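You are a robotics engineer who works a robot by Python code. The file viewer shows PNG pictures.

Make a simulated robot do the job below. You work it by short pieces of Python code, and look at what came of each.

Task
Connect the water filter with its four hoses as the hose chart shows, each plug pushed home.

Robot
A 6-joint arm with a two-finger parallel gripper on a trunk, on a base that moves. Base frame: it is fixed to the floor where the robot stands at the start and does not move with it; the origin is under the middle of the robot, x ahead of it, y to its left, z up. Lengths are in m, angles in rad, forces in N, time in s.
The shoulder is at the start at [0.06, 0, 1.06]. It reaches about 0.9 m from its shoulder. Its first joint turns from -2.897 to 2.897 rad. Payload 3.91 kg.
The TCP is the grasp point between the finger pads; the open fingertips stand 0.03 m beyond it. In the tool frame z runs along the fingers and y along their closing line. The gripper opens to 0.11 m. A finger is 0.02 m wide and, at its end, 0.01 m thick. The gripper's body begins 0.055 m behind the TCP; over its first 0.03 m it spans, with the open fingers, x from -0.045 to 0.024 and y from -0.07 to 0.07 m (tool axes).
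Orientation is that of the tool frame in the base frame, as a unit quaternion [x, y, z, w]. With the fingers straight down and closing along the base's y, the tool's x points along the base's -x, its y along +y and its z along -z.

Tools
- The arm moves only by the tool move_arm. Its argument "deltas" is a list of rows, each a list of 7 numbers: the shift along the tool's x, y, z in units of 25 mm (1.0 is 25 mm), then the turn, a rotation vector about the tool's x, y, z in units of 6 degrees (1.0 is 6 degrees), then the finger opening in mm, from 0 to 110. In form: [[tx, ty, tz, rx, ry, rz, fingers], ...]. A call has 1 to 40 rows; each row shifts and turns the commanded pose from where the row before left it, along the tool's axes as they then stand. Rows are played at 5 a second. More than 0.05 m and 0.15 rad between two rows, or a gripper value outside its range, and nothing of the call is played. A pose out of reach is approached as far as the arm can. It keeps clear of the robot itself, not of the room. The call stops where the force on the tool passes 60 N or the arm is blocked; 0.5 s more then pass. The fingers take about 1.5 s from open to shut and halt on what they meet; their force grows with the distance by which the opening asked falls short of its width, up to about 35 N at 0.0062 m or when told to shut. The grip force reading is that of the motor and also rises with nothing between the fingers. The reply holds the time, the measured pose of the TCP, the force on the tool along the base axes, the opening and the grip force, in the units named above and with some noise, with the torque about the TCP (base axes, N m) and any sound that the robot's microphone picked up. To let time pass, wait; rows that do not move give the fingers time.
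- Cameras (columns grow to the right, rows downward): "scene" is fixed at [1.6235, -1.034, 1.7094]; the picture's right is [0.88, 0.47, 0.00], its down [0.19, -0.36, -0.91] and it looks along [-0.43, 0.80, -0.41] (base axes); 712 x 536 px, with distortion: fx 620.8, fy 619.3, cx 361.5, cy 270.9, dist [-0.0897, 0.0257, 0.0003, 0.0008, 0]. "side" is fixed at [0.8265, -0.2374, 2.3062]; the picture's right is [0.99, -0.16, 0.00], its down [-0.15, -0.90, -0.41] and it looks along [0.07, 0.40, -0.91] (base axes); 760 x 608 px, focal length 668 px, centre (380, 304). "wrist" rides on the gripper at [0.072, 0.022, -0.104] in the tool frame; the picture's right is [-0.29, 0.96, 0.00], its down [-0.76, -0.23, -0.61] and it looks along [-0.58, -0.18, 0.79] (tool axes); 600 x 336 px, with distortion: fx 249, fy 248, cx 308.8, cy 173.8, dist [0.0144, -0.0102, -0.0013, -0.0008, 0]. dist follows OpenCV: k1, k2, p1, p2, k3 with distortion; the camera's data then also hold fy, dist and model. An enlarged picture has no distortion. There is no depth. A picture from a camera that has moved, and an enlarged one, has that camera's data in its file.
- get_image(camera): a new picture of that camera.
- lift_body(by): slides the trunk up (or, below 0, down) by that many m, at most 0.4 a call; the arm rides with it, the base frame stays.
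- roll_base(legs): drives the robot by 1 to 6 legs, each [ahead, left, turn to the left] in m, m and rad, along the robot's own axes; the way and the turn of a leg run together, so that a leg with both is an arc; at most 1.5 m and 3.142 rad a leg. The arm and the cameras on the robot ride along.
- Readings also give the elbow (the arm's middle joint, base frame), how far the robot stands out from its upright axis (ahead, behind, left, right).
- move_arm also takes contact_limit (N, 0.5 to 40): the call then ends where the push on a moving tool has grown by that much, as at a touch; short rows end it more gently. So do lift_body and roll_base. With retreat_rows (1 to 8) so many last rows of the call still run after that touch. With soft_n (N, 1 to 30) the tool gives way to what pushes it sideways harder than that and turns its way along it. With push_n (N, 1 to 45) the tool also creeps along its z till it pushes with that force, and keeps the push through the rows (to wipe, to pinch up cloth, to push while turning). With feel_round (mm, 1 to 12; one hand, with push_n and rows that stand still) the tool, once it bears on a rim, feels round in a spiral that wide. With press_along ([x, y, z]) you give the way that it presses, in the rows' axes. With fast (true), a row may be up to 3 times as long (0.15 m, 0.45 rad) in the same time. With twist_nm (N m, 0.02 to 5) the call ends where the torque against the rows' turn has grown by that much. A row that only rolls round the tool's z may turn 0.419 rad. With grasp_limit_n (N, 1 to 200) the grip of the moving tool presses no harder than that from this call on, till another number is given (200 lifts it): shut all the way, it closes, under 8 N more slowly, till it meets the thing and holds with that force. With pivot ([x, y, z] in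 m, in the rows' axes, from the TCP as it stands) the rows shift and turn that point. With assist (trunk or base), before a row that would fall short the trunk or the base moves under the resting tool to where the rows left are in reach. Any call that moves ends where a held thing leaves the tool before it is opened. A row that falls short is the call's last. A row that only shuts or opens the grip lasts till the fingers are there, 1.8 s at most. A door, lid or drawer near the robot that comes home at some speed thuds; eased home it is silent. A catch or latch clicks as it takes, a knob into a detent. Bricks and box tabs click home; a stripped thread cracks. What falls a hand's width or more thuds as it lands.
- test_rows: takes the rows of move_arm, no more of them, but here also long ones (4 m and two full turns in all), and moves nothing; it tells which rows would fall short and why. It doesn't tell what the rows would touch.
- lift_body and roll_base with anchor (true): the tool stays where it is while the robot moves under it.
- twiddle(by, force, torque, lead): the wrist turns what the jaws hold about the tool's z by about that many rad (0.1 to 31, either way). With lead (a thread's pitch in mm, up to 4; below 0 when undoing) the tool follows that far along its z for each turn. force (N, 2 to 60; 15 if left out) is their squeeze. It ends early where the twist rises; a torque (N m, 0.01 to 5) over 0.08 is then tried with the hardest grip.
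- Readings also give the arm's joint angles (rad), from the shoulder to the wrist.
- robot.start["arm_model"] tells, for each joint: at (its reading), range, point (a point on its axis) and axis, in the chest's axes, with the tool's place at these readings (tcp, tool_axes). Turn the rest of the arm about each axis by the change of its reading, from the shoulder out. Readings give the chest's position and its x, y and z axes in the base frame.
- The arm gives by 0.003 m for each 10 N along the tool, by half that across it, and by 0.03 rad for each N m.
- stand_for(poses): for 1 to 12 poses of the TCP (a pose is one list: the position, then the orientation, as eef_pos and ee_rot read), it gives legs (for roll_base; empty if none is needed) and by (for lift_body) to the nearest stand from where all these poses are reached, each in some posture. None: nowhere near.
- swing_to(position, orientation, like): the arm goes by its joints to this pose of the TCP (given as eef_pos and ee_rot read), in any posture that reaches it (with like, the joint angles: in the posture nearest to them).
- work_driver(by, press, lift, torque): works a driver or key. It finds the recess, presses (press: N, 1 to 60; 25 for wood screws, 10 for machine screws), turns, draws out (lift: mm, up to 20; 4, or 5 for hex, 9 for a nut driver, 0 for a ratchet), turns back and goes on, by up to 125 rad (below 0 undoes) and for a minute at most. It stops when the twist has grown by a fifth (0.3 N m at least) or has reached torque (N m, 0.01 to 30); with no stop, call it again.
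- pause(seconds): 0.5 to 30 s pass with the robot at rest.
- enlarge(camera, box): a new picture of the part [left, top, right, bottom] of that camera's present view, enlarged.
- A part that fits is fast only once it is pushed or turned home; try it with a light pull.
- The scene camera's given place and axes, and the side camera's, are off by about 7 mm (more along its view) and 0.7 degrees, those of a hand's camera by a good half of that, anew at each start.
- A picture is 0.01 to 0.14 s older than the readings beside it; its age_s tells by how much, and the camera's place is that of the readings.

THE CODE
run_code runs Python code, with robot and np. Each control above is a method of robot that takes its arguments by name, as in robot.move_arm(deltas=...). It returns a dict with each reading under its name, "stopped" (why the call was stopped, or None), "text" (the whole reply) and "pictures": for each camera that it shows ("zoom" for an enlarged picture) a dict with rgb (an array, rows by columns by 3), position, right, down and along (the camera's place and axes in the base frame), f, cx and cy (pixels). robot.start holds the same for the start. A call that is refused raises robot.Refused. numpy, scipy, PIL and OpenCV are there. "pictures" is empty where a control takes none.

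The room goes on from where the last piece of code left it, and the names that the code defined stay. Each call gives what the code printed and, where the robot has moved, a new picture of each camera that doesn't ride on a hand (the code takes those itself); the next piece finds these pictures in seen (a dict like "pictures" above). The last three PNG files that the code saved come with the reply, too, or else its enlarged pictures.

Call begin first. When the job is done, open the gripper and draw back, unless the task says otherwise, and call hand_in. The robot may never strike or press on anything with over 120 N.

Request:
begin()

```text
The code runs in /workdir/runs/start0.
clock: 0.0
eef_pos: [0.3418, 0.2048, 0.9992]
ee_rot: [0.0, 1.0, -0.001, 0.0]
force: [-0.5, -0.1, 0.6]
ft_torque: [0.0, 0.0, 0.0]
gripper_width: 0.1101
grasp_force: 0.0
joint angles: [-0.625, 0.314, 0.0, 1.841, 0.0, 0.986, 0.625]
elbow: [0.1285, 0.0503, 1.416]
trunk travel left (down, up): [-0.5, 0.09]
robot x, y, heading: [0.0014, -0.0025, -0.005]
stands out: [0.399, 0.296, 0.296, 0.296]
chest position: [0.0001, 0.001, 1.0598]
chest axes: [[1.0, 0.0, -0.0003], [0.0, 1.0, -0.0009], [0.0003, 0.0009, 1.0]]
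at 0 s; pictures: scene, side
```

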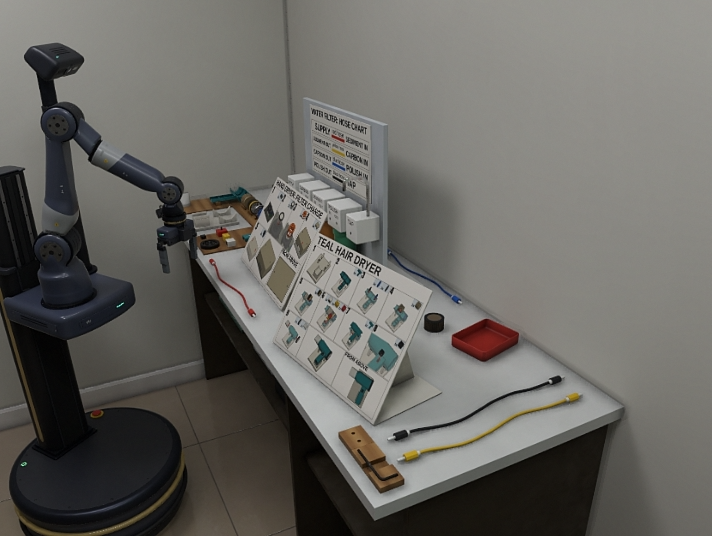

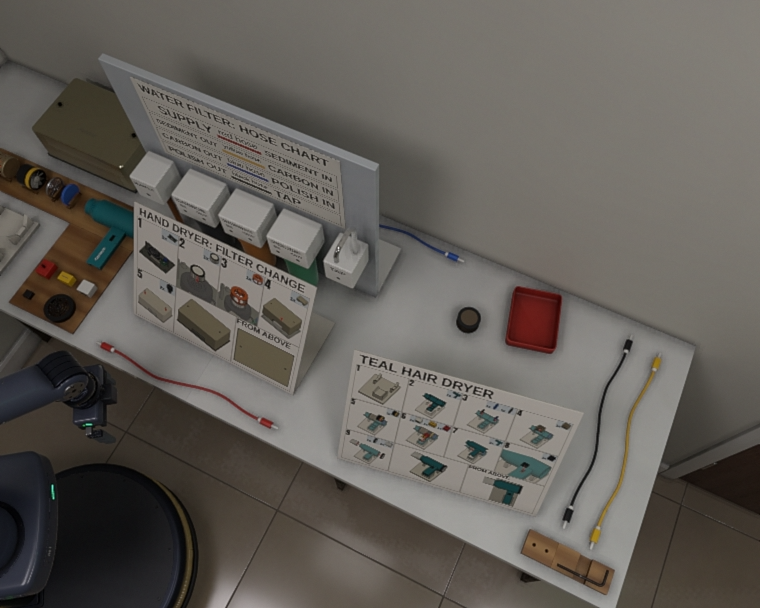

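```python
print(robot.start.keys())
print(robot.start['arm_model'])
from PIL import Image
def sv(p,name):
    Image.fromarray(np.asarray(p['rgb']).astype(np.uint8)).save(name)
r=robot.enlarge(camera='side',box=[90,50,400,300]); sv(r['pictures']['zoom'],'a.png'); print({k:v for k,v in r['pictures']['zoom'].items() if k!='rgb'}, r['pictures']['zoom']['rgb'].shape)
r=robot.enlarge(camera='scene',box=[260,80,420,280]); sv(r['pictures']['zoom'],'b.png')
r=robot.get_image(camera='wrist'); sv(r['pictures']['wrist'],'c.png'); print({k:v for k,v in r['pictures']['wrist'].items() if k!='rgb'})
print(r.keys())
```

```text
dict_keys(['stopped', 'text', 'clock', 'eef_pos', 'ee_rot', 'force', 'ft_torque', 'gripper_width', 'grasp_force', 'joint angles', 'elbow', 'trunk travel left (down, up)', 'robot x, y, heading', 'stands out', 'chest position', 'chest axes', 'pictures', 'arm_model'])
{'at': [-0.6257, 0.31398, 0.0, 1.8415, 0.0, 0.98629, 0.6257], 'range': [[-2.86234, 2.86234], [-1.46608, 2.05949], [0.0, 0.0], [0.03491, 2.6529], [-2.86234, 2.86234], [-2.00713, 2.00713], [-3.00197, 3.00197]], 'point': [[0.0597, -0.0008, -0.1655], [0.0597, -0.0009, 0.0002], [0.087, 0.0187, 0.1041], [0.1276, 0.0479, 0.3557], [0.1869, 0.0908, 0.2714], [0.3413, 0.2025, 0.1454], [0.3414, 0.2025, 0.0754]], 'axis': [[0.0003, 0.0009, -1.0], [-0.5857, 0.8106, 0.0005], [0.0, 0.0, 0.0], [-0.5857, 0.8106, 0.0005], [0.6761, 0.4889, -0.5513], [-0.5857, 0.8105, 0.0005], [0.0002, 0.0008, -1.0]], 'slides': [False, False, False, False, False, False, False], 'tcp': [0.3414, 0.2026, -0.0596], 'tool_axes': [[-1.0, 0.0, -0.0002], [0.0, 1.0, 0.0008], [0.0002, 0.0008, -1.0]]}
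{'position': array([ 0.8265, -0.2374,  2.3062]), 'right': array([ 0.9864, -0.1644,  0.    ]), 'down': array([-0.1503, -0.9018, -0.4052]), 'along': array([ 0.0666,  0.3997, -0.9142]), 'f': 1624.3, 'cx': 708.3, 'cy': 617.7, 'age_s': 0.025} (608, 760, 3)
{'position': array([0.2711, 0.2267, 1.1046]), 'right': array([2.893e-01, 9.573e-01, 1.000e-04]), 'down': array([ 0.7607, -0.2299,  0.607 ]), 'along': array([ 0.5811, -0.1756, -0.7947]), 'f': 249.0, 'cx': 308.8, 'cy': 173.8, 'fy': 248.0, 'dist': array([ 0.0144, -0.0102, -0.0013, -0.0008,  0.    ]), 'model': 'radial', 'age_s': 0.039}
dict_keys(['stopped', 'text', 'taken', 'pictures'])
at 0 s; pictures: a.png, b.png, c.png
```

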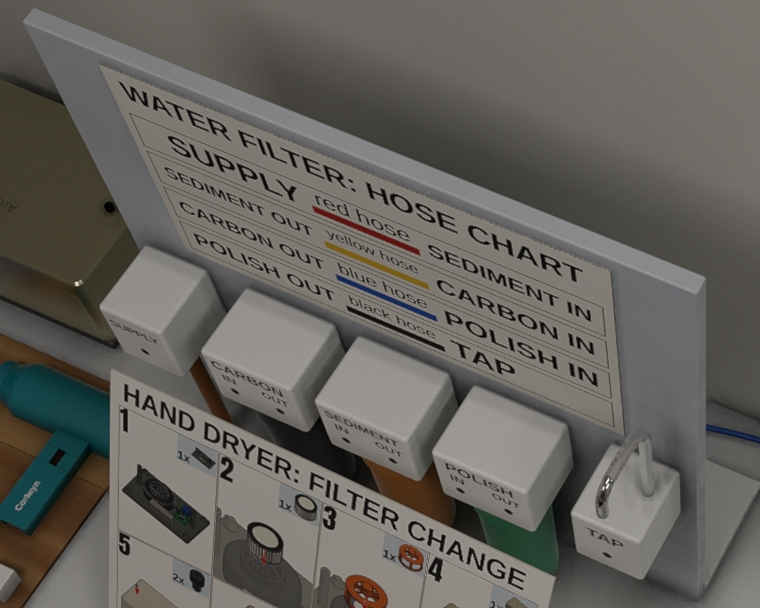

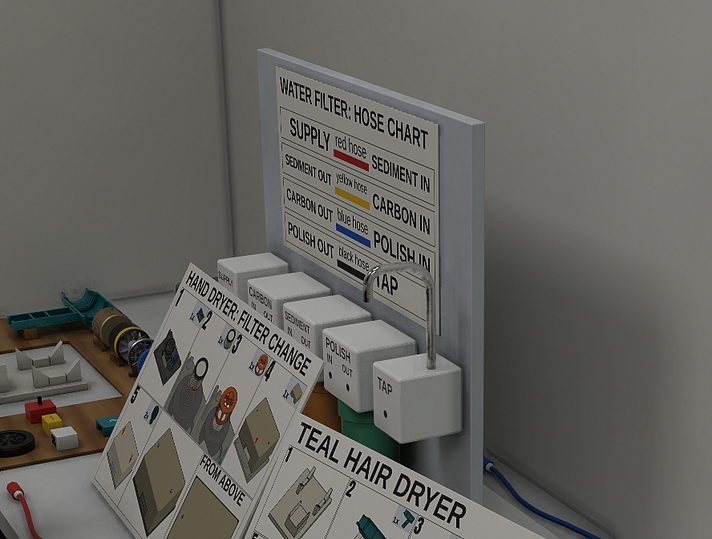

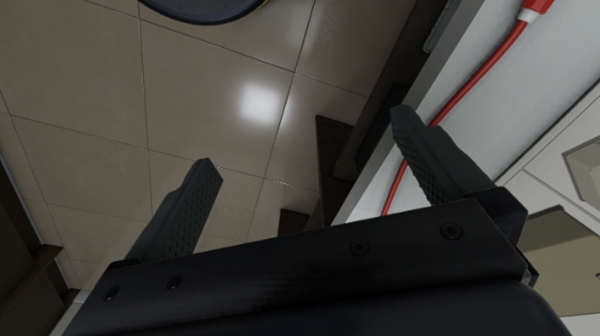

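```python
import cv2
from scipy.spatial.transform import Rotation as Rot
np.set_printoptions(precision=4,suppress=True,linewidth=160)
def ray(p,u,v):
    f=p['f']; fy=p.get('fy',f)
    if 'dist' in p and p['dist'] is not None:
        K=np.array([[f,0,p['cx']],[0,fy,p['cy']],[0,0,1.]])
        x,y=cv2.undistortPoints(np.array([[[u,v]]],float),K,np.array(p['dist'],float))[0,0]
    else:
        x=(u-p['cx'])/f; y=(v-p['cy'])/fy
    d=x*np.array(p['right'])+y*np.array(p['down'])+np.array(p['along'])
    return np.array(p['position'],float), d/np.linalg.norm(d)
def proj(p,X):
    X=np.atleast_2d(X)-np.array(p['position'])
    c=np.stack([X@p['right'],X@p['down'],X@p['along']],1)
    f=p['f']; fy=p.get('fy',f)
    K=np.array([[f,0,p['cx']],[0,fy,p['cy']],[0,0,1.]])
    d=np.array(p['dist'],float) if p.get('dist') is not None else np.zeros(5)
    return cv2.projectPoints(c,np.zeros(3),np.zeros(3),K,d)[0][:,0]
def tri(rays):
    A=np.zeros((3,3)); b=np.zeros(3)
    for o,d in rays:
        M=np.eye(3)-np.outer(d,d); A+=M; b+=M@o
    X=np.linalg.solve(A,b)
    return X,[float(np.linalg.norm(np.cross(X-o,d))) for o,d in rays]
def onz(p,u,v,z):
    o,d=ray(p,u,v); return o+d*(z-o[2])/d[2]
def zoom(cam,box,name=None):
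    p=robot.enlarge(camera=cam,box=box)['pictures']['zoom']
    if name: sv(p,name)
    return p
S0=robot.start['pictures']
print({k:v for k,v in S0['scene'].items() if k!='rgb'})
print({k:v for k,v in S0['side'].items() if k!='rgb'})
z1=zoom('side',[520,320,720,600],'a.png')
z2=zoom('scene',[330,340,620,510],'b.png')
z3=zoom('side',[80,300,300,460],'c.png')
```

```text
{'position': array([ 1.6235, -1.034 ,  1.7094]), 'right': array([0.8803, 0.4744, 0.    ]), 'down': array([ 0.1935, -0.359 , -0.9131]), 'along': array([-0.4332,  0.8038, -0.4078]), 'f': 620.8, 'cx': 361.5, 'cy': 270.9, 'fy': 619.3, 'dist': array([-0.0897,  0.0257,  0.0003,  0.0008,  0.    ]), 'model': 'radial', 'age_s': 0.052}
{'position': array([ 0.8265, -0.2374,  2.3062]), 'right': array([ 0.9864, -0.1644,  0.    ]), 'down': array([-0.1503, -0.9018, -0.4052]), 'along': array([ 0.0666,  0.3997, -0.9142]), 'f': 667.9, 'cx': 380.0, 'cy': 304.0, 'age_s': 0.025}
at 0 s; pictures: a.png, b.png, c.png
```

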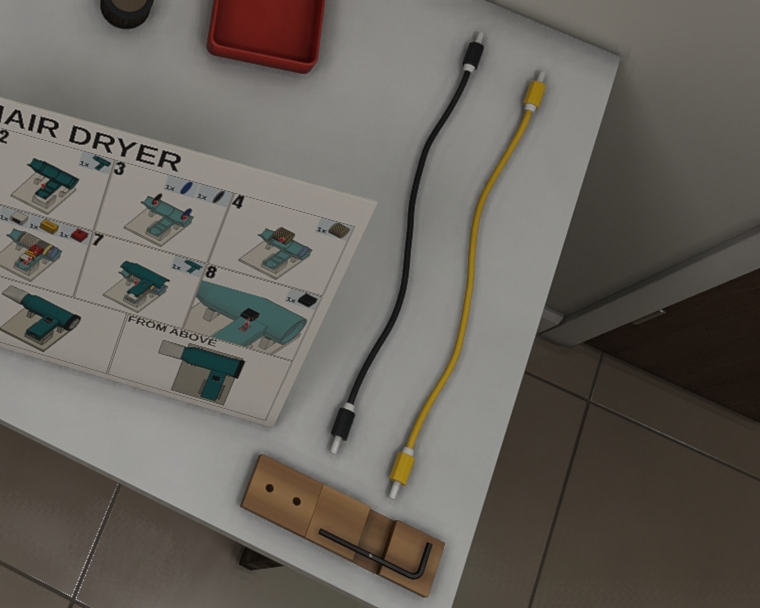

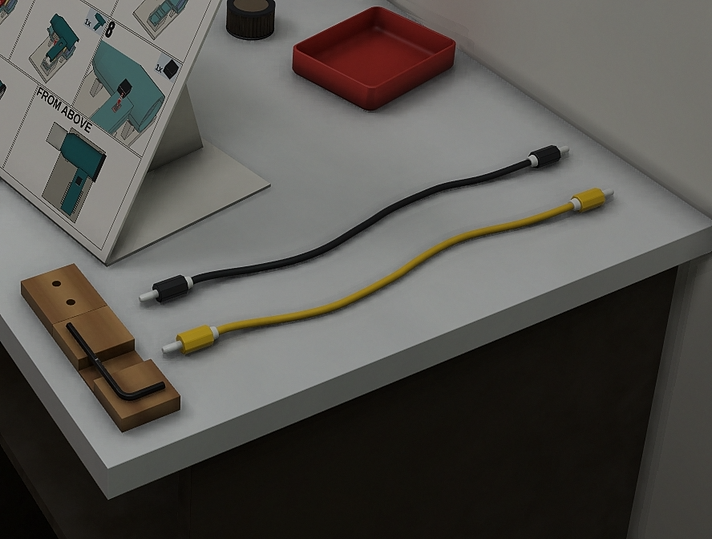

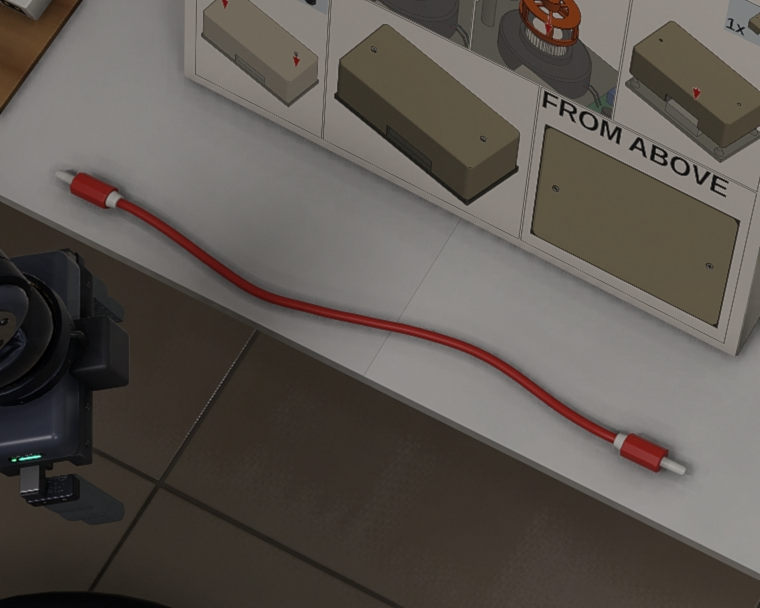

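```python
zs1=zoom('side',[230,170,430,330],'a.png')
zc1=zoom('scene',[320,170,480,310],'b.png')
zc2=zoom('scene',[180,160,340,330],'c.png')
for n,a,b in [('blk near tip',(z1,333,452),(z2,139,298)),('blk far tip',(z1,481,33),(z2,568,149)),('yel near tip',(z1,393,497),(z2,163,349)),('yel far',(z1,543,71),(z2,612,192)),('table corner',(z1,620,57),(S0['scene'],624,407))]:
    print(n,tri([ray(*a),ray(*b)]))
```

```text
blk near tip (array([ 1.2087, -0.1664,  0.9201]), [0.004098244453913553, 0.004098244453913778])
blk far tip (array([1.4694, 0.203 , 0.9263]), [0.005532213998492215, 0.005532213998492415])
yel near tip (array([ 1.2514, -0.2124,  0.9209]), [0.004439748124981737, 0.004439748124982179])
yel far (array([1.518 , 0.153 , 0.9261]), [0.00524778065210832, 0.005247780652108253])
table corner (array([1.6051, 0.1569, 0.9188]), [0.006090648789248027, 0.006090648789247913])
at 0 s; pictures: a.png, b.png, c.png
```

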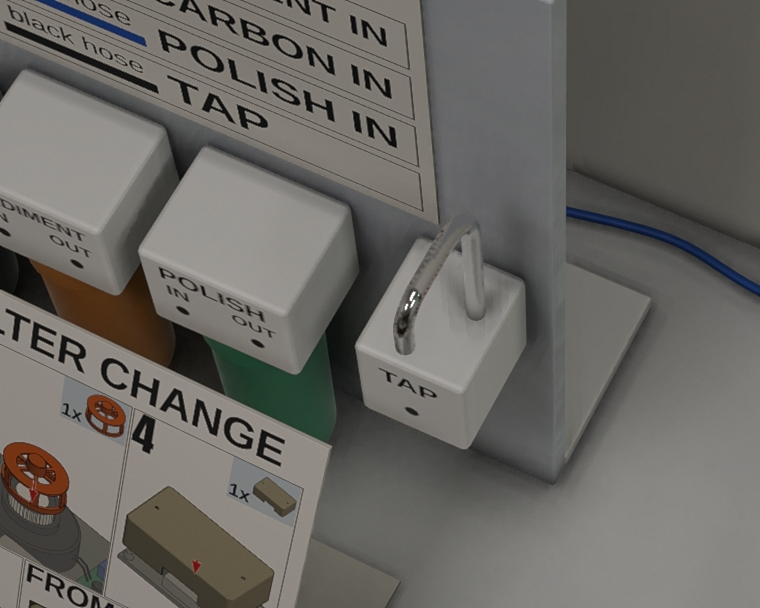

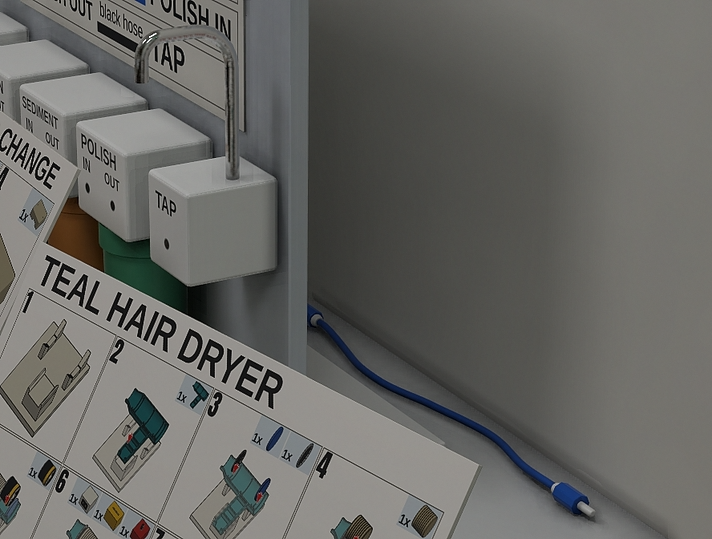

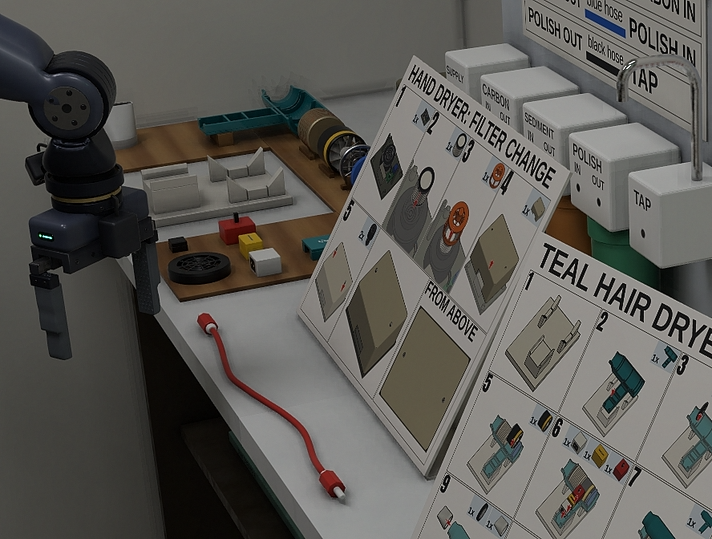

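```python
za=zoom('side',[90,50,400,300])
zb=zoom('scene',[260,80,420,280])
P={}
for n,a,b in [('tap hole',(zs1,411.5,411),(zc1,166.5,243)),('pol out',(zs1,257.5,343),(zc1,112.5,206.5)),('pol in',(zs1,182,311),(zc1,87.5,188)),
 ('tap box front top left',(zs1,357,345),(zc1,149,171)),('tap box front top right',(zs1,463,391),(zc1,186,196)),('tap box front bottom right',(zs1,468,448),(zc1,189,286)),
 ('spout tip',(zs1,404,349),(zc1,142,80)),('spout base',(zs1,477,314),(zc1,233,177)),
 ('sign1 top right',(zs1,331,446),(zc2,570,171)),('sign1 top left',(za,112,369),(zc2,414,55)),
 ('sign1 bot left',(z3,186,76),(zc2,297,314)),('sign1 bot right',(z3,738,354),(zc2,428,478)),
 ('panel top right front',(za,697,294),(zb,472,125)),('panel top left front',(za,25,21),(zb,258,50)),
 ('red left tip',(z3,57,174),(zc2,200,316)),('red right tip',(z3,686,471),(zc2,343,500)),
 ('blue tip',(S0['side'],464,261),(zc1,595,516)),
 ('sign2 top left',(S0['side'],354,351),(zc2,541,231)),('sign2 top right',(z1,377,202),(zc1,480,464)),('sign2 bot right',(z1,274,426),(z2,107,264)),('sign2 bot left',(S0['side'],338,459),(S0['scene'],274,342)),
 ('table near corner',(S0['side'],611,608),(z2,107,470)),
 ]:
    X,e=tri([ray(*a),ray(*b)]); P[n]=X; print(n,X,round(e[0],4))
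```

```text
tap hole [0.8412 0.3543 1.1117] 0.0004
pol out [0.7656 0.4079 1.1099] 0.0003
pol in [0.7282 0.4335 1.1104] 0.0001
tap box front top left [0.8177 0.3729 1.1569] 0.0005
tap box front top right [0.8672 0.3381 1.157 ] 0.0005
tap box front bottom right [0.8679 0.3389 1.089 ] 0.0004
spout tip [0.8406 0.3232 1.2407] 0.0003
spout base [0.8814 0.3794 1.1604] 0.0005
sign1 top right [0.7974 0.3092 1.1753] 0.0011
sign1 top left [0.4625 0.5556 1.1735] 0.0026
sign1 bot left [0.3718 0.4416 0.9077] 0.0
sign1 bot right [0.7109 0.1941 0.9111] 0.002
panel top right front [0.9219 0.387  1.4082] 0.0015
panel top left front [0.4791 0.6982 1.4073] 0.0047
red left tip [0.2892 0.3845 0.9102] 0.0001
red right tip [0.6709 0.1255 0.9118] 0.0015
blue tip [1.1413 0.4455 0.923 ] 0.0032
sign2 top left [0.8488 0.1754 1.1732] 0.0015
sign2 top right [ 1.224  -0.0026  1.1757] 0.0024
sign2 bot right [ 1.163  -0.1349  0.915 ] 0.0045
sign2 bot left [0.7881 0.0434 0.9119] 0.0047
table near corner [ 1.2622 -0.3225  0.9016] 0.0022
at 0 s; pictures: 011_zoom.png, 012_zoom.png
```

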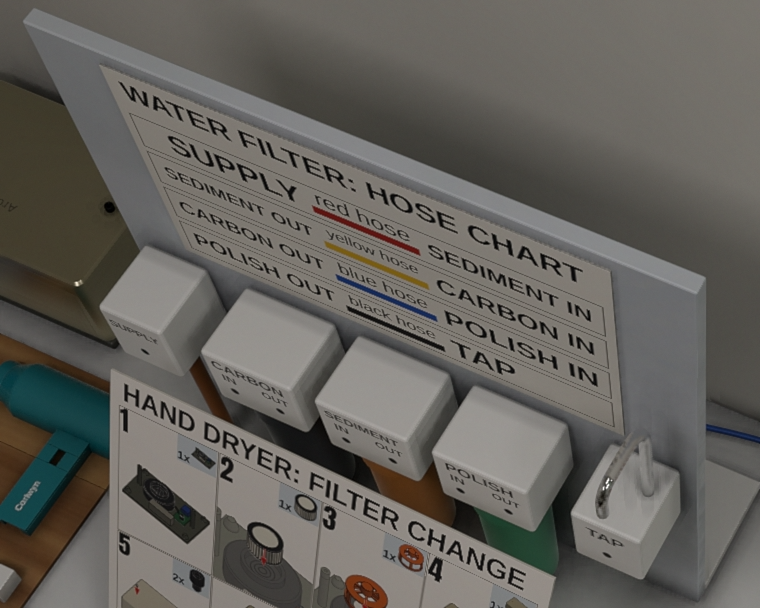

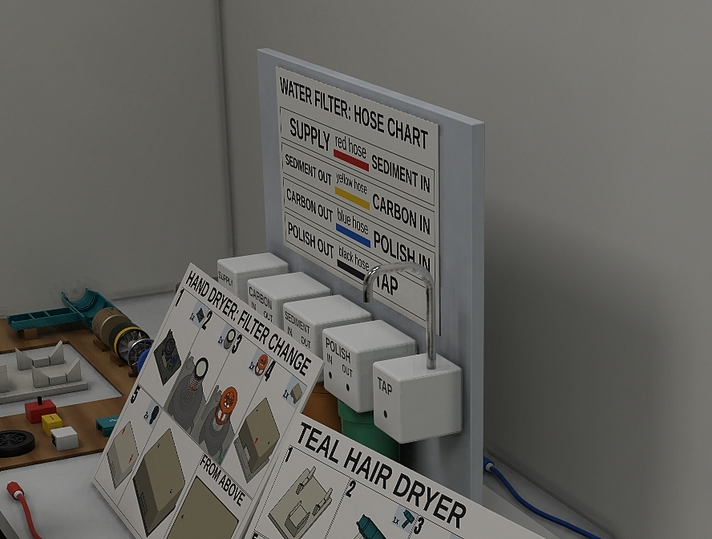

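```python
ang=np.arctan2(-0.575,0.818)
RT=Rot.from_euler('z',ang).as_matrix()   # table axes in base: a (right), b (away), z
def T(X): return np.asarray(X)@RT
def W(X): return np.asarray(X)@RT.T
for k,v in P.items(): print(k,T(v))
for n,pt in [('front edge1',(z3,0,196)),('front edge2',(z3,760,572)),('front3',(z1,0,413)),('front4',(z1,400,606)),('back corner',(z1,620,57)),('right edge',(z1,453,600)),('back1',(zs1,575,172)),('back2',(zs1,758,247)),('foot corner',(zs1,652,298)),('panel bottom',(zs1,553,484)),('sign1 foot',(zs1,401,582))]:
    print(n,T(onz(*pt,0.908)))
AM=robot.start['arm_model']
def fk(q,cp,ca):
    # returns joint points, tcp, tool axes in base frame
    pts=[np.array(p) for p in AM['point']]; ax=[np.array(a) for a in AM['axis']]
    R=np.eye(3); t=np.zeros(3); out=[]
    for i in range(7):
        out.append(R@pts[i]+t)
        if i==2: continue
        Ri=Rot.from_rotvec(ax[i]/np.linalg.norm(ax[i])*(q[i]-AM['at'][i])).as_matrix()
        t=t+R@(pts[i]-Ri@pts[i]); R=R@Ri
    C=np.array(ca).T
    return np.array(out)@C.T+cp, C@(R@np.array(AM['tcp'])+t)+cp, C@R@np.array(AM['tool_axes']).T
st=robot.start
print(fk(st['joint angles'],np.array(st['chest position']),st['chest axes']))
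zoom('scene',[170,240,420,536],'a.png'); zoom('scene',[0,30,240,350],'b.png'); zoom('side',[260,230,400,400],'c.png');
```

```text
tap hole [0.4845 0.7736 1.1117]
pol out [0.3918 0.774  1.1099]
pol in [0.3465 0.7735 1.1104]
tap box front top left [0.4545 0.7753 1.1569]
tap box front top right [0.515  0.7753 1.157 ]
tap box front bottom right [0.5152 0.7764 1.089 ]
spout tip [0.5018 0.7478 1.2407]
spout base [0.5029 0.8173 1.1604]
sign1 top right [0.4746 0.7116 1.1753]
sign1 top left [0.0588 0.7205 1.1735]
sign1 bot left [0.0502 0.5751 0.9077]
sign1 bot right [0.4699 0.5676 0.9111]
panel top right front [0.5317 0.8467 1.4082]
panel top left front [-0.0096  0.8467  1.4073]
red left tip [0.0155 0.4809 0.9102]
red right tip [0.4767 0.4885 0.9118]
blue tip [0.6775 1.0208 0.923 ]
sign2 top left [0.5936 0.6317 1.1732]
sign2 top right [1.0028 0.7018 1.1757]
sign2 bot right [1.029  0.5585 0.915 ]
sign2 bot left [0.6198 0.4887 0.9119]
table near corner [1.2181 0.462  0.9016]
front edge1 [-0.01    0.4529  0.908 ]
front edge2 [0.5456 0.4531 0.908 ]
front3 [0.7955 0.4564 0.908 ]
front4 [1.1817 0.4601 0.908 ]
back corner [1.2226 1.0511 0.908 ]
right edge [1.2224 0.485  0.908 ]
back1 [0.4451 1.0541 0.908 ]
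back2 [0.5731 1.0544 0.908 ]
foot corner [0.5282 0.9923 0.908 ]
panel bottom [0.528  0.8504 0.908 ]
sign1 foot [0.4743 0.7535 0.908 ]
(array([[0.0598, 0.0001, 0.8943],
       [0.0598, 0.0001, 1.06  ],
       [0.0871, 0.0198, 1.1639],
       [0.1278, 0.0492, 1.4154],
       [0.1872, 0.092 , 1.3311],
       [0.3417, 0.2035, 1.205 ],
       [0.3418, 0.2035, 1.135 ]]), array([0.3418, 0.2035, 1.    ]), array([[-1.    ,  0.    ,  0.0005],
       [-0.    ,  1.    ,  0.0004],
       [-0.0005,  0.0004, -1.    ]]))
at 0 s; pictures: a.png, b.png, c.png
```

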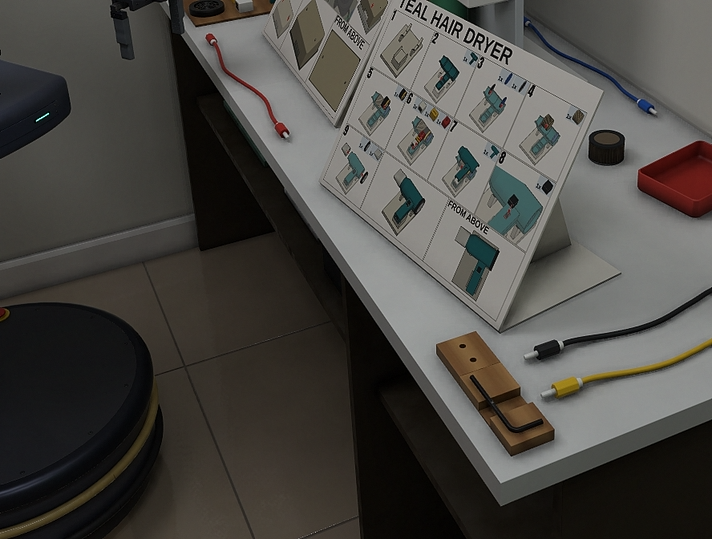

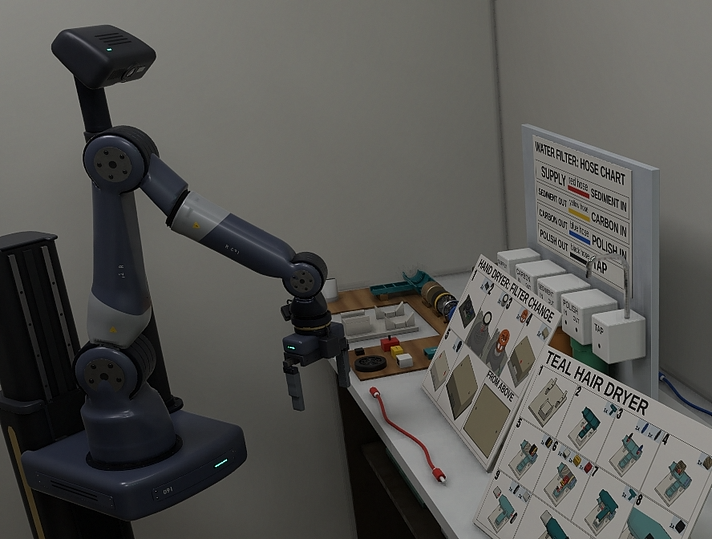

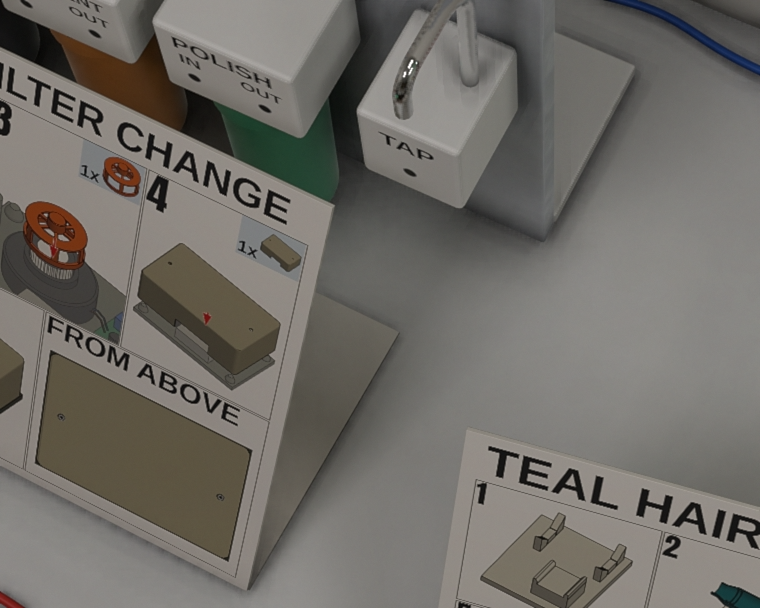

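```python
last=dict(robot.start)
def upd(r):
    global last
    last=r; return r
def pose():
    return T(last['eef_pos']), RT.T@Rot.from_quat(last['ee_rot']).as_matrix()
def rd():
    return upd(robot.pause(seconds=0.5))
def show(r=None):
    r=r or last
    p=T(r['eef_pos']); R=RT.T@Rot.from_quat(r['ee_rot']).as_matrix()
    b=r['robot x, y, heading']; bb=T([b[0],b[1],0])
    print('t=%.1f'%r['clock'],'p',p,'x',R[:,0].round(3),'z',R[:,2].round(3),'F',T(r['force']).round(1),'M',T(r['ft_torque']).round(2),'w %.4f'%r['gripper_width'],'g',r['grasp_force'],'| stopped:',r['stopped'])
    print('    q',np.round(r['joint angles'],2),'elbow',T(r['elbow']).round(3),'base',bb[:2].round(3),'hd %.3f'%(b[2]-ang),'chestz %.3f'%r['chest position'][2], {k:v for k,v in r.items() if 'sound' in k or 'heard' in k})
FING=110
def mkrows(p0,R0,way,step=0.03,rstep=0.10,f0=None):
    rows=[]; p=np.array(p0,float); R=R0
    for w in way:
        p1=np.array(w[0],float); R1=w[1] if len(w)>1 and w[1] is not None else R
        f=w[2] if len(w)>2 and w[2] is not None else f0
        rv=Rot.from_matrix(R.T@R1).as_rotvec()
        n=max(1,int(np.ceil(np.linalg.norm(p1-p)/step-1e-6)),int(np.ceil(np.linalg.norm(rv)/rstep-1e-6)))
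        dp=(p1-p)/n
        for i in range(n):
            rows.append(list(R.T@dp/0.025)+list(rv/n/np.radians(6))+[f])
            R=R@Rot.from_rotvec(rv/n).as_matrix()
        p=p1; f0=f
    return [[float(x) for x in r] for r in rows]
def path(way,step=0.03,rstep=0.10,quiet=False,test=False,still=0,**kw):
    global FING
    p,R=pose()
    rows=mkrows(p,R,way,step,rstep,FING)
    if test:
        rows=mkrows(p,R,way,10,10,FING)
        r=robot.test_rows(deltas=rows); print(r['text']); return r
    FING=rows[-1][6]
    rows+= [[0,0,0,0,0,0,FING]]*still
    for i in range(0,len(rows),40):
        r=upd(robot.move_arm(deltas=rows[i:i+40],**kw))
        if r['stopped']: break
    if not quiet: show()
    return r
def go(p,R=None,f=None,**kw): return path([(p,R,f)],**kw)
def by(d,R=None,f=None,**kw): return go(pose()[0]+np.array(d),R,f,**kw)
def grip(f,n=2,**kw):
    global FING
    FING=f
    r=upd(robot.move_arm(deltas=[[0,0,0,0,0,0,f]]*n,**kw)); show(); return r
def ori(z,x):
    z=np.array(z,float); z/=np.linalg.norm(z); x=np.array(x,float); x=x-z*(x@z); x/=np.linalg.norm(x)
    return np.stack([x,np.cross(z,x),z],1)
def wr(name=None,scale=2):
    p=robot.get_image(camera='wrist')['pictures']['wrist']
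    if name:
        im=Image.fromarray(p['rgb'].astype(np.uint8)); im.resize((im.width*scale,im.height*scale),Image.BICUBIC).save(name)
    return p
def snap(cam,name=None):
    p=robot.get_image(camera=cam)['pictures'][cam]
    if name: sv(p,name)
    return p
RD=ori([0,0,-1],[0,-1,0])
show()
r=by([0,0,0.25]); print(r['text']); print(r.keys())
r=upd(robot.lift_body(by=0.08)); show()
r=upd(robot.roll_base(legs=[[0,0,ang+np.pi/2]])) if False else None
```

```text
t=0.0 p [0.1619 0.3641 0.9992] x [-0.818 -0.575  0.   ] z [ 0.001 -0.002 -1.   ] F [-0.4 -0.4  0.6] M [0. 0. 0.] w 0.1101 g 0.0 | stopped: None
    q [-0.62  0.31  0.    1.84  0.    0.99  0.62] elbow [0.076 0.115 1.416] base [ 0.003 -0.001] hd 0.608 chestz 1.060 {}
t=2.9 p [0.1618 0.3665 1.2511] x [-0.818 -0.575  0.   ] z [ 0.001 -0.002 -1.   ] F [0.2 0.3 0.1] M [0.   0.01 0.02] w 0.1101 g 0.1 | stopped: None
    q [-0.63  0.12  0.    1.27  0.    1.75  0.63] elbow [0.05  0.049 1.424] base [ 0.003 -0.001] hd 0.608 chestz 1.060 {}
clock: 2.9
eef_pos: [0.3431, 0.2068, 1.2511]
ee_rot: [0.0, 1.0, -0.001, 0.0]
force: [0.3, 0.1, 0.1]
ft_torque: [0.01, 0.01, 0.02]
gripper_width: 0.1101
grasp_force: 0.1
joint angles: [-0.627, 0.12, 0.0, 1.267, 0.0, 1.754, 0.627]
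elbow: [0.0688, 0.011, 1.4245]
joints allow a turn about the tool's z of: [2.269, -3.491]
trunk travel left (down, up): [-0.5, 0.09]
robot x, y, heading: [0.0014, -0.0025, -0.005]
stands out: [0.398, 0.296, 0.296, 0.296]
chest position: [-0.0, 0.0009, 1.0598]
chest axes: [[1.0, 0.0, -0.0002], [0.0, 1.0, -0.0008], [0.0002, 0.0008, 1.0]]
dict_keys(['stopped', 'text', 'clock', 'eef_pos', 'ee_rot', 'force', 'ft_torque', 'gripper_width', 'grasp_force', 'joint angles', 'elbow', "joints allow a turn about the tool's z of", 'trunk travel left (down, up)', 'robot x, y, heading', 'stands out', 'chest position', 'chest axes', 'pictures'])
t=4.4 p [0.1618 0.3665 1.3311] x [-0.818 -0.575  0.   ] z [ 0.001 -0.002 -1.   ] F [-0.9 -0.4  0.5] M [0.   0.   0.01] w 0.1101 g 0.1 | stopped: None
    q [-0.63  0.12  0.    1.27  0.    1.75  0.63] elbow [0.053 0.049 1.508] base [ 0.003 -0.001] hd 0.608 chestz 1.141 {}
at 4 s; pictures: scene, side
```

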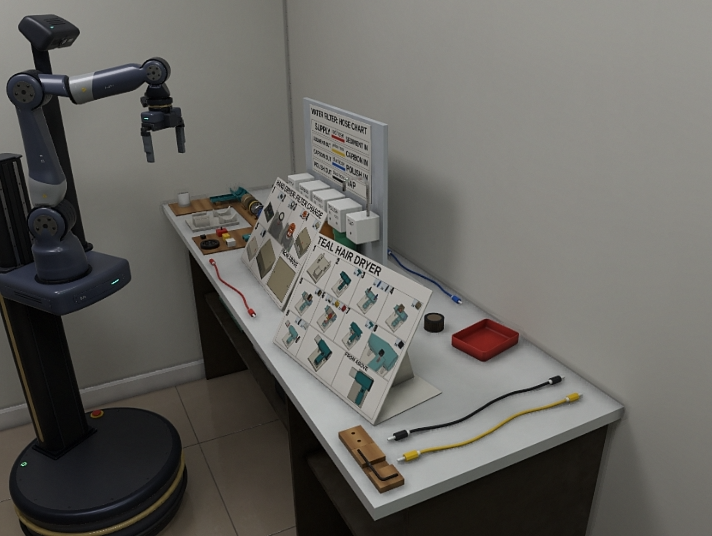

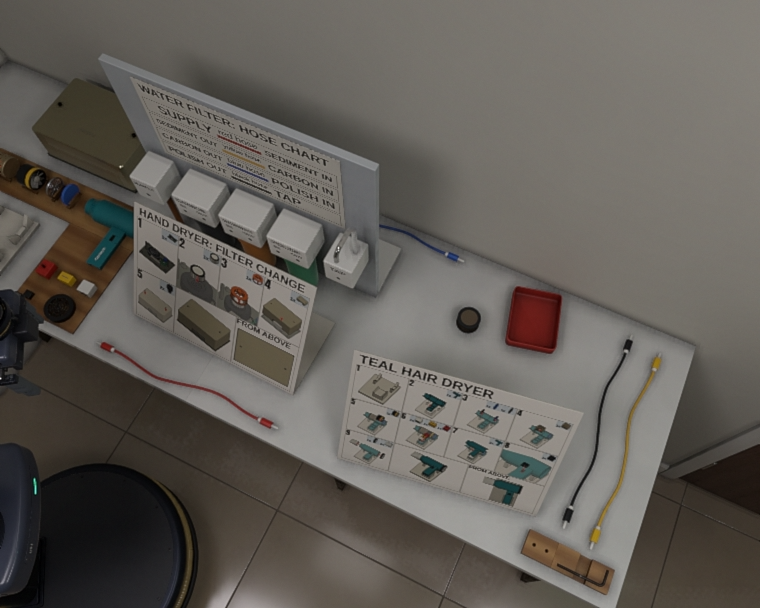

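```python
def base_now():
    b=last['robot x, y, heading']; return T([b[0],b[1],0])[:2], b[2]-ang
def drive(a,b,hd=None,**kw):
    p,h=base_now(); d=np.array([a,b])-p
    c,s=np.cos(h),np.sin(h)
    r=upd(robot.roll_base(legs=[[float(c*d[0]+s*d[1]),float(-s*d[0]+c*d[1]),0.0 if hd is None else float(hd-h)]],**kw)); show(); return r
p,h=base_now()
drive(p[0],p[1],np.pi/2)
drive(0.27,0.10,np.pi/2)
go([0.27,0.50,1.33],RD)
w=wr('a.png')
```

```text
t=7.2 p [-0.2139  0.3398  1.3305] x [ 0.02  -1.    -0.002] z [ 0.001  0.002 -1.   ] F [-1.   0.7 -0.1] M [ 0.01 -0.   -0.02] w 0.1101 g 0.1 | stopped: None
    q [-0.63  0.12  0.    1.27 -0.    1.75  0.63] elbow [-0.01   0.074  1.503] base [ 0.003 -0.004] hd 1.596 chestz 1.139 {}
t=9.3 p [0.0613 0.4401 1.3312] x [-0.002 -1.     0.001] z [ 0.002 -0.001 -1.   ] F [-0.   0.6  0.6] M [ 0.01 -0.01 -0.04] w 0.1101 g 0.1 | stopped: None
    q [-0.63  0.12  0.    1.27  0.    1.75  0.63] elbow [0.258 0.167 1.503] base [0.269 0.099] hd 1.569 chestz 1.140 {}
t=11.5 p [0.2723 0.4981 1.3306] x [-0.002 -1.     0.002] z [-0.001 -0.002 -1.   ] F [ 0.3  0.5 -0.7] M [-0.01  0.   -0.02] w 0.1101 g 0.0 | stopped: None
    q [ 0.02  0.1   0.    1.3   0.    1.75 -0.02] elbow [0.27  0.162 1.504] base [0.269 0.099] hd 1.569 chestz 1.139 {}
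at 12 s; pictures: scene, side, a.png
```

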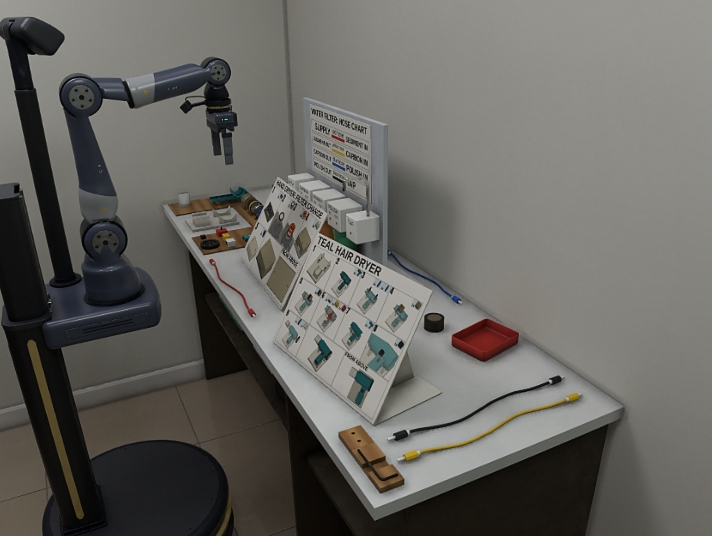

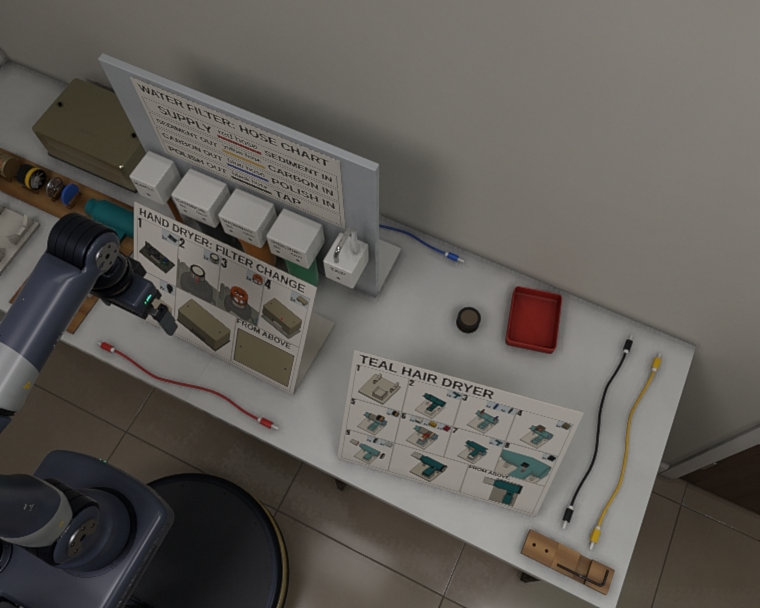

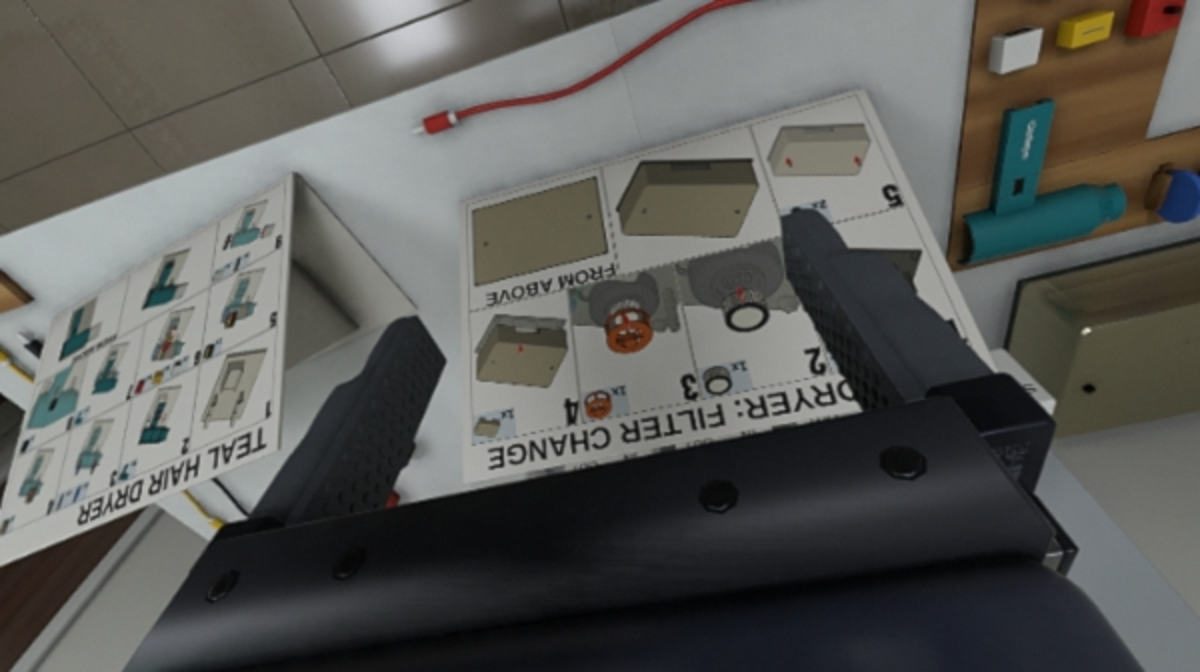

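```python
R1=ori([-0.35,0,-1],[1,0,0])
go([0.58,0.66,1.32],R1,test=True)
go([0.58,0.66,1.32],R1)
w1=wr('a.png')
```

```text
would fall short: row 1 (row 1: joint 5 at its end (1 is at the shoulder); short by 0.075 m and 0.349 rad; no clear posture reaches the last pose from here; it does with the base 0.141 m ahead and -0.141 to the left; it does with the tool turned by [0.401, -0.279, -0.175] rad about the base axes; with assist the robot looks for a place from which the rows are in reach)
t=15.4 p [0.5097 0.6267 1.3214] x [ 0.902 -0.337 -0.269] z [-0.268  0.051 -0.962] F [ 0.7  0.5 -0.2] M [-0.02 -0.03  0.  ] w 0.1101 g 0.1 | stopped: None
    q [ 0.57  0.73  0.    0.49  0.28  2.01 -1.68] elbow [0.386 0.341 1.432] base [0.269 0.099] hd 1.569 chestz 1.140 {}
at 15 s; pictures: scene, side, a.png
```

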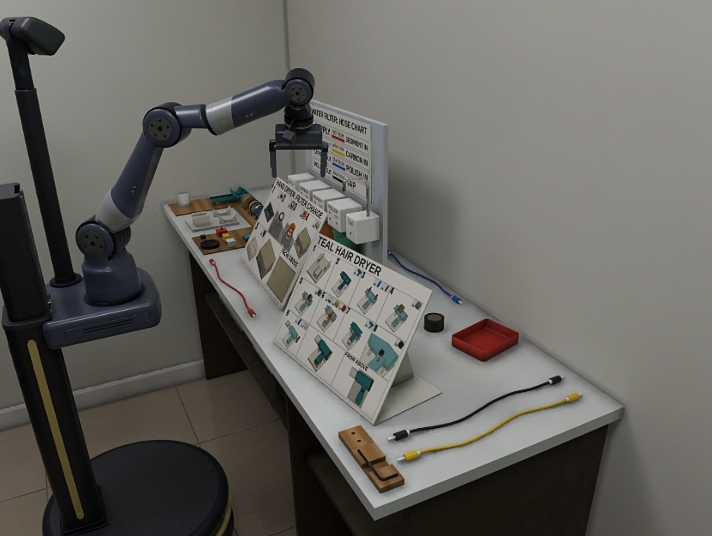

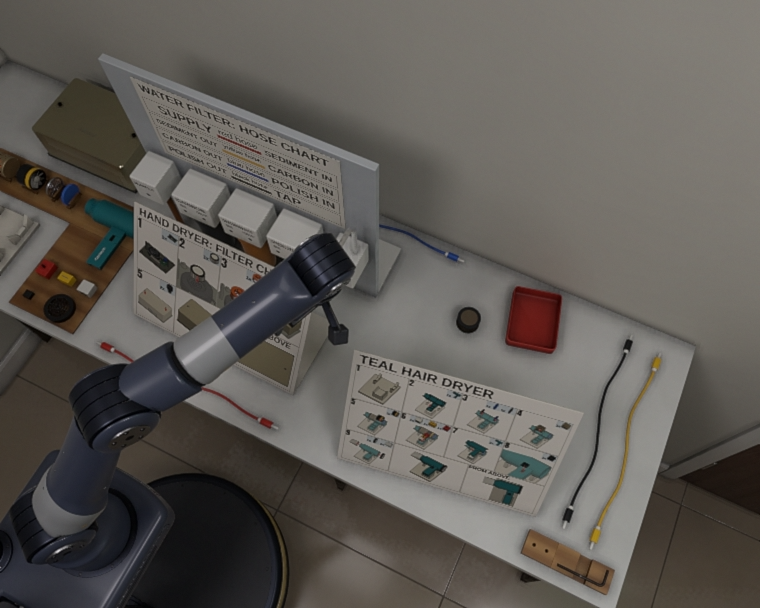

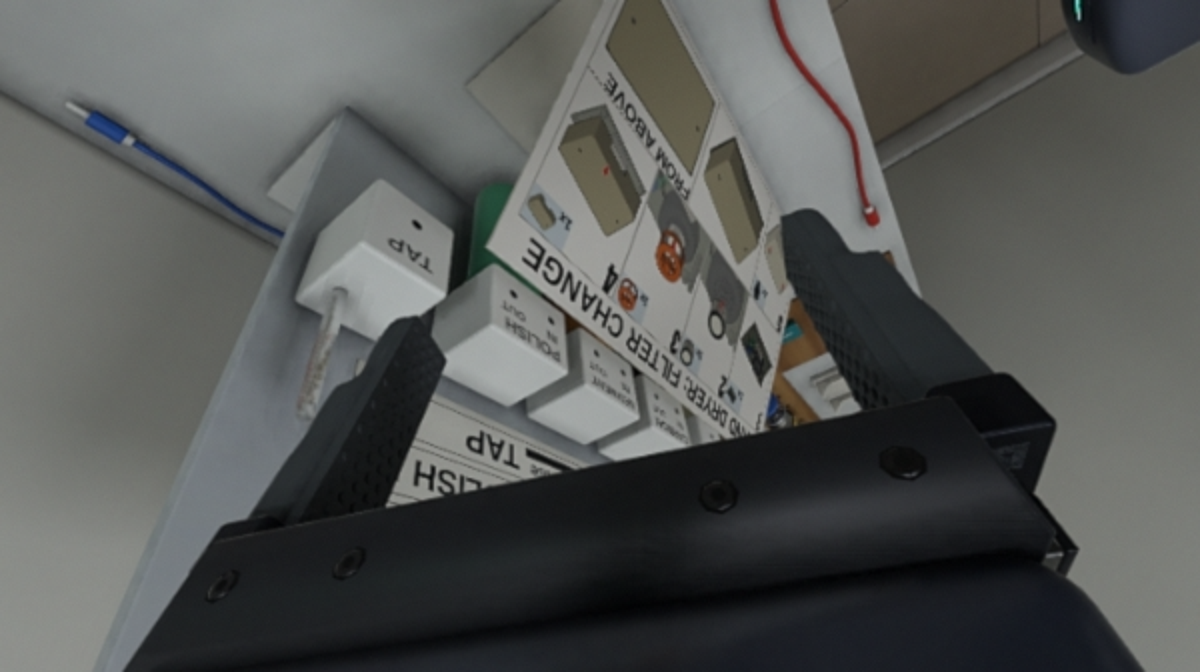

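```python
from scipy.optimize import least_squares
def chest(a,b,hd,z):
    h=hd+ang; c,s=np.cos(h),np.sin(h)
    return W([a,b,z]), [[c,s,0],[-s,c,0],[0,0,1]]
IDX=[0,1,3,4,5,6]
def ik(p,R,ch=None,q0=None):
    cp,ca=ch if ch is not None else (np.array(last['chest position']),last['chest axes'])
    q0=np.array(last['joint angles'] if q0 is None else q0,float)
    lo=np.array([AM['range'][i][0] for i in IDX]); hi=np.array([AM['range'][i][1] for i in IDX])
    def f(x):
        q=np.zeros(7); q[IDX]=x
        _,t,Rm=fk(q,cp,ca)
        return np.r_[T(t)-p,0.3*Rot.from_matrix((RT.T@Rm)@R.T).as_rotvec()]
    s=least_squares(f,np.clip(q0[IDX],lo+1e-3,hi-1e-3),bounds=(lo,hi))
    q=np.zeros(7); q[IDX]=s.x
    return q,np.linalg.norm(s.fun),T(fk(q,cp,ca)[0])
_path=path
def path(way,check=True,**kw):
    if check and not kw.get('test'):
        p,R=pose(); rows=mkrows(p,R,way,10,10,FING)
        t=robot.test_rows(deltas=rows)['text']
        if 'would fall short' in t: raise RuntimeError(t)
    return _path(way,**kw)
_path([([0.42,0.66,1.28],RD)],test=True)
go([0.40,0.60,1.32],RD)
go([0.40,0.68,1.26],RD)
w2=wr('a.png')
```

```text
every row is in reach
t=18.4 p [0.4009 0.5995 1.3208] x [ 0.001 -1.    -0.005] z [ 0.007  0.005 -1.   ] F [-0.4  0.4  0.2] M [0.02 0.   0.01] w 0.1101 g 0.0 | stopped: None
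    q [ 0.29  0.44  0.    0.92 -0.    1.78 -0.29] elbow [0.303 0.279 1.485] base [0.269 0.099] hd 1.569 chestz 1.140 {}
t=20.1 p [0.3988 0.6787 1.259 ] x [ 0.002 -1.     0.004] z [ 0.003 -0.004 -1.   ] F [-0.1 -0.2 -0.4] M [-0.01  0.01 -0.03] w 0.1101 g 0.1 | stopped: None
    q [ 0.24  0.66  0.    0.76 -0.    1.72 -0.25] elbow [0.318 0.351 1.443] base [0.269 0.099] hd 1.569 chestz 1.140 {}
at 20 s; pictures: scene, side, a.png
```

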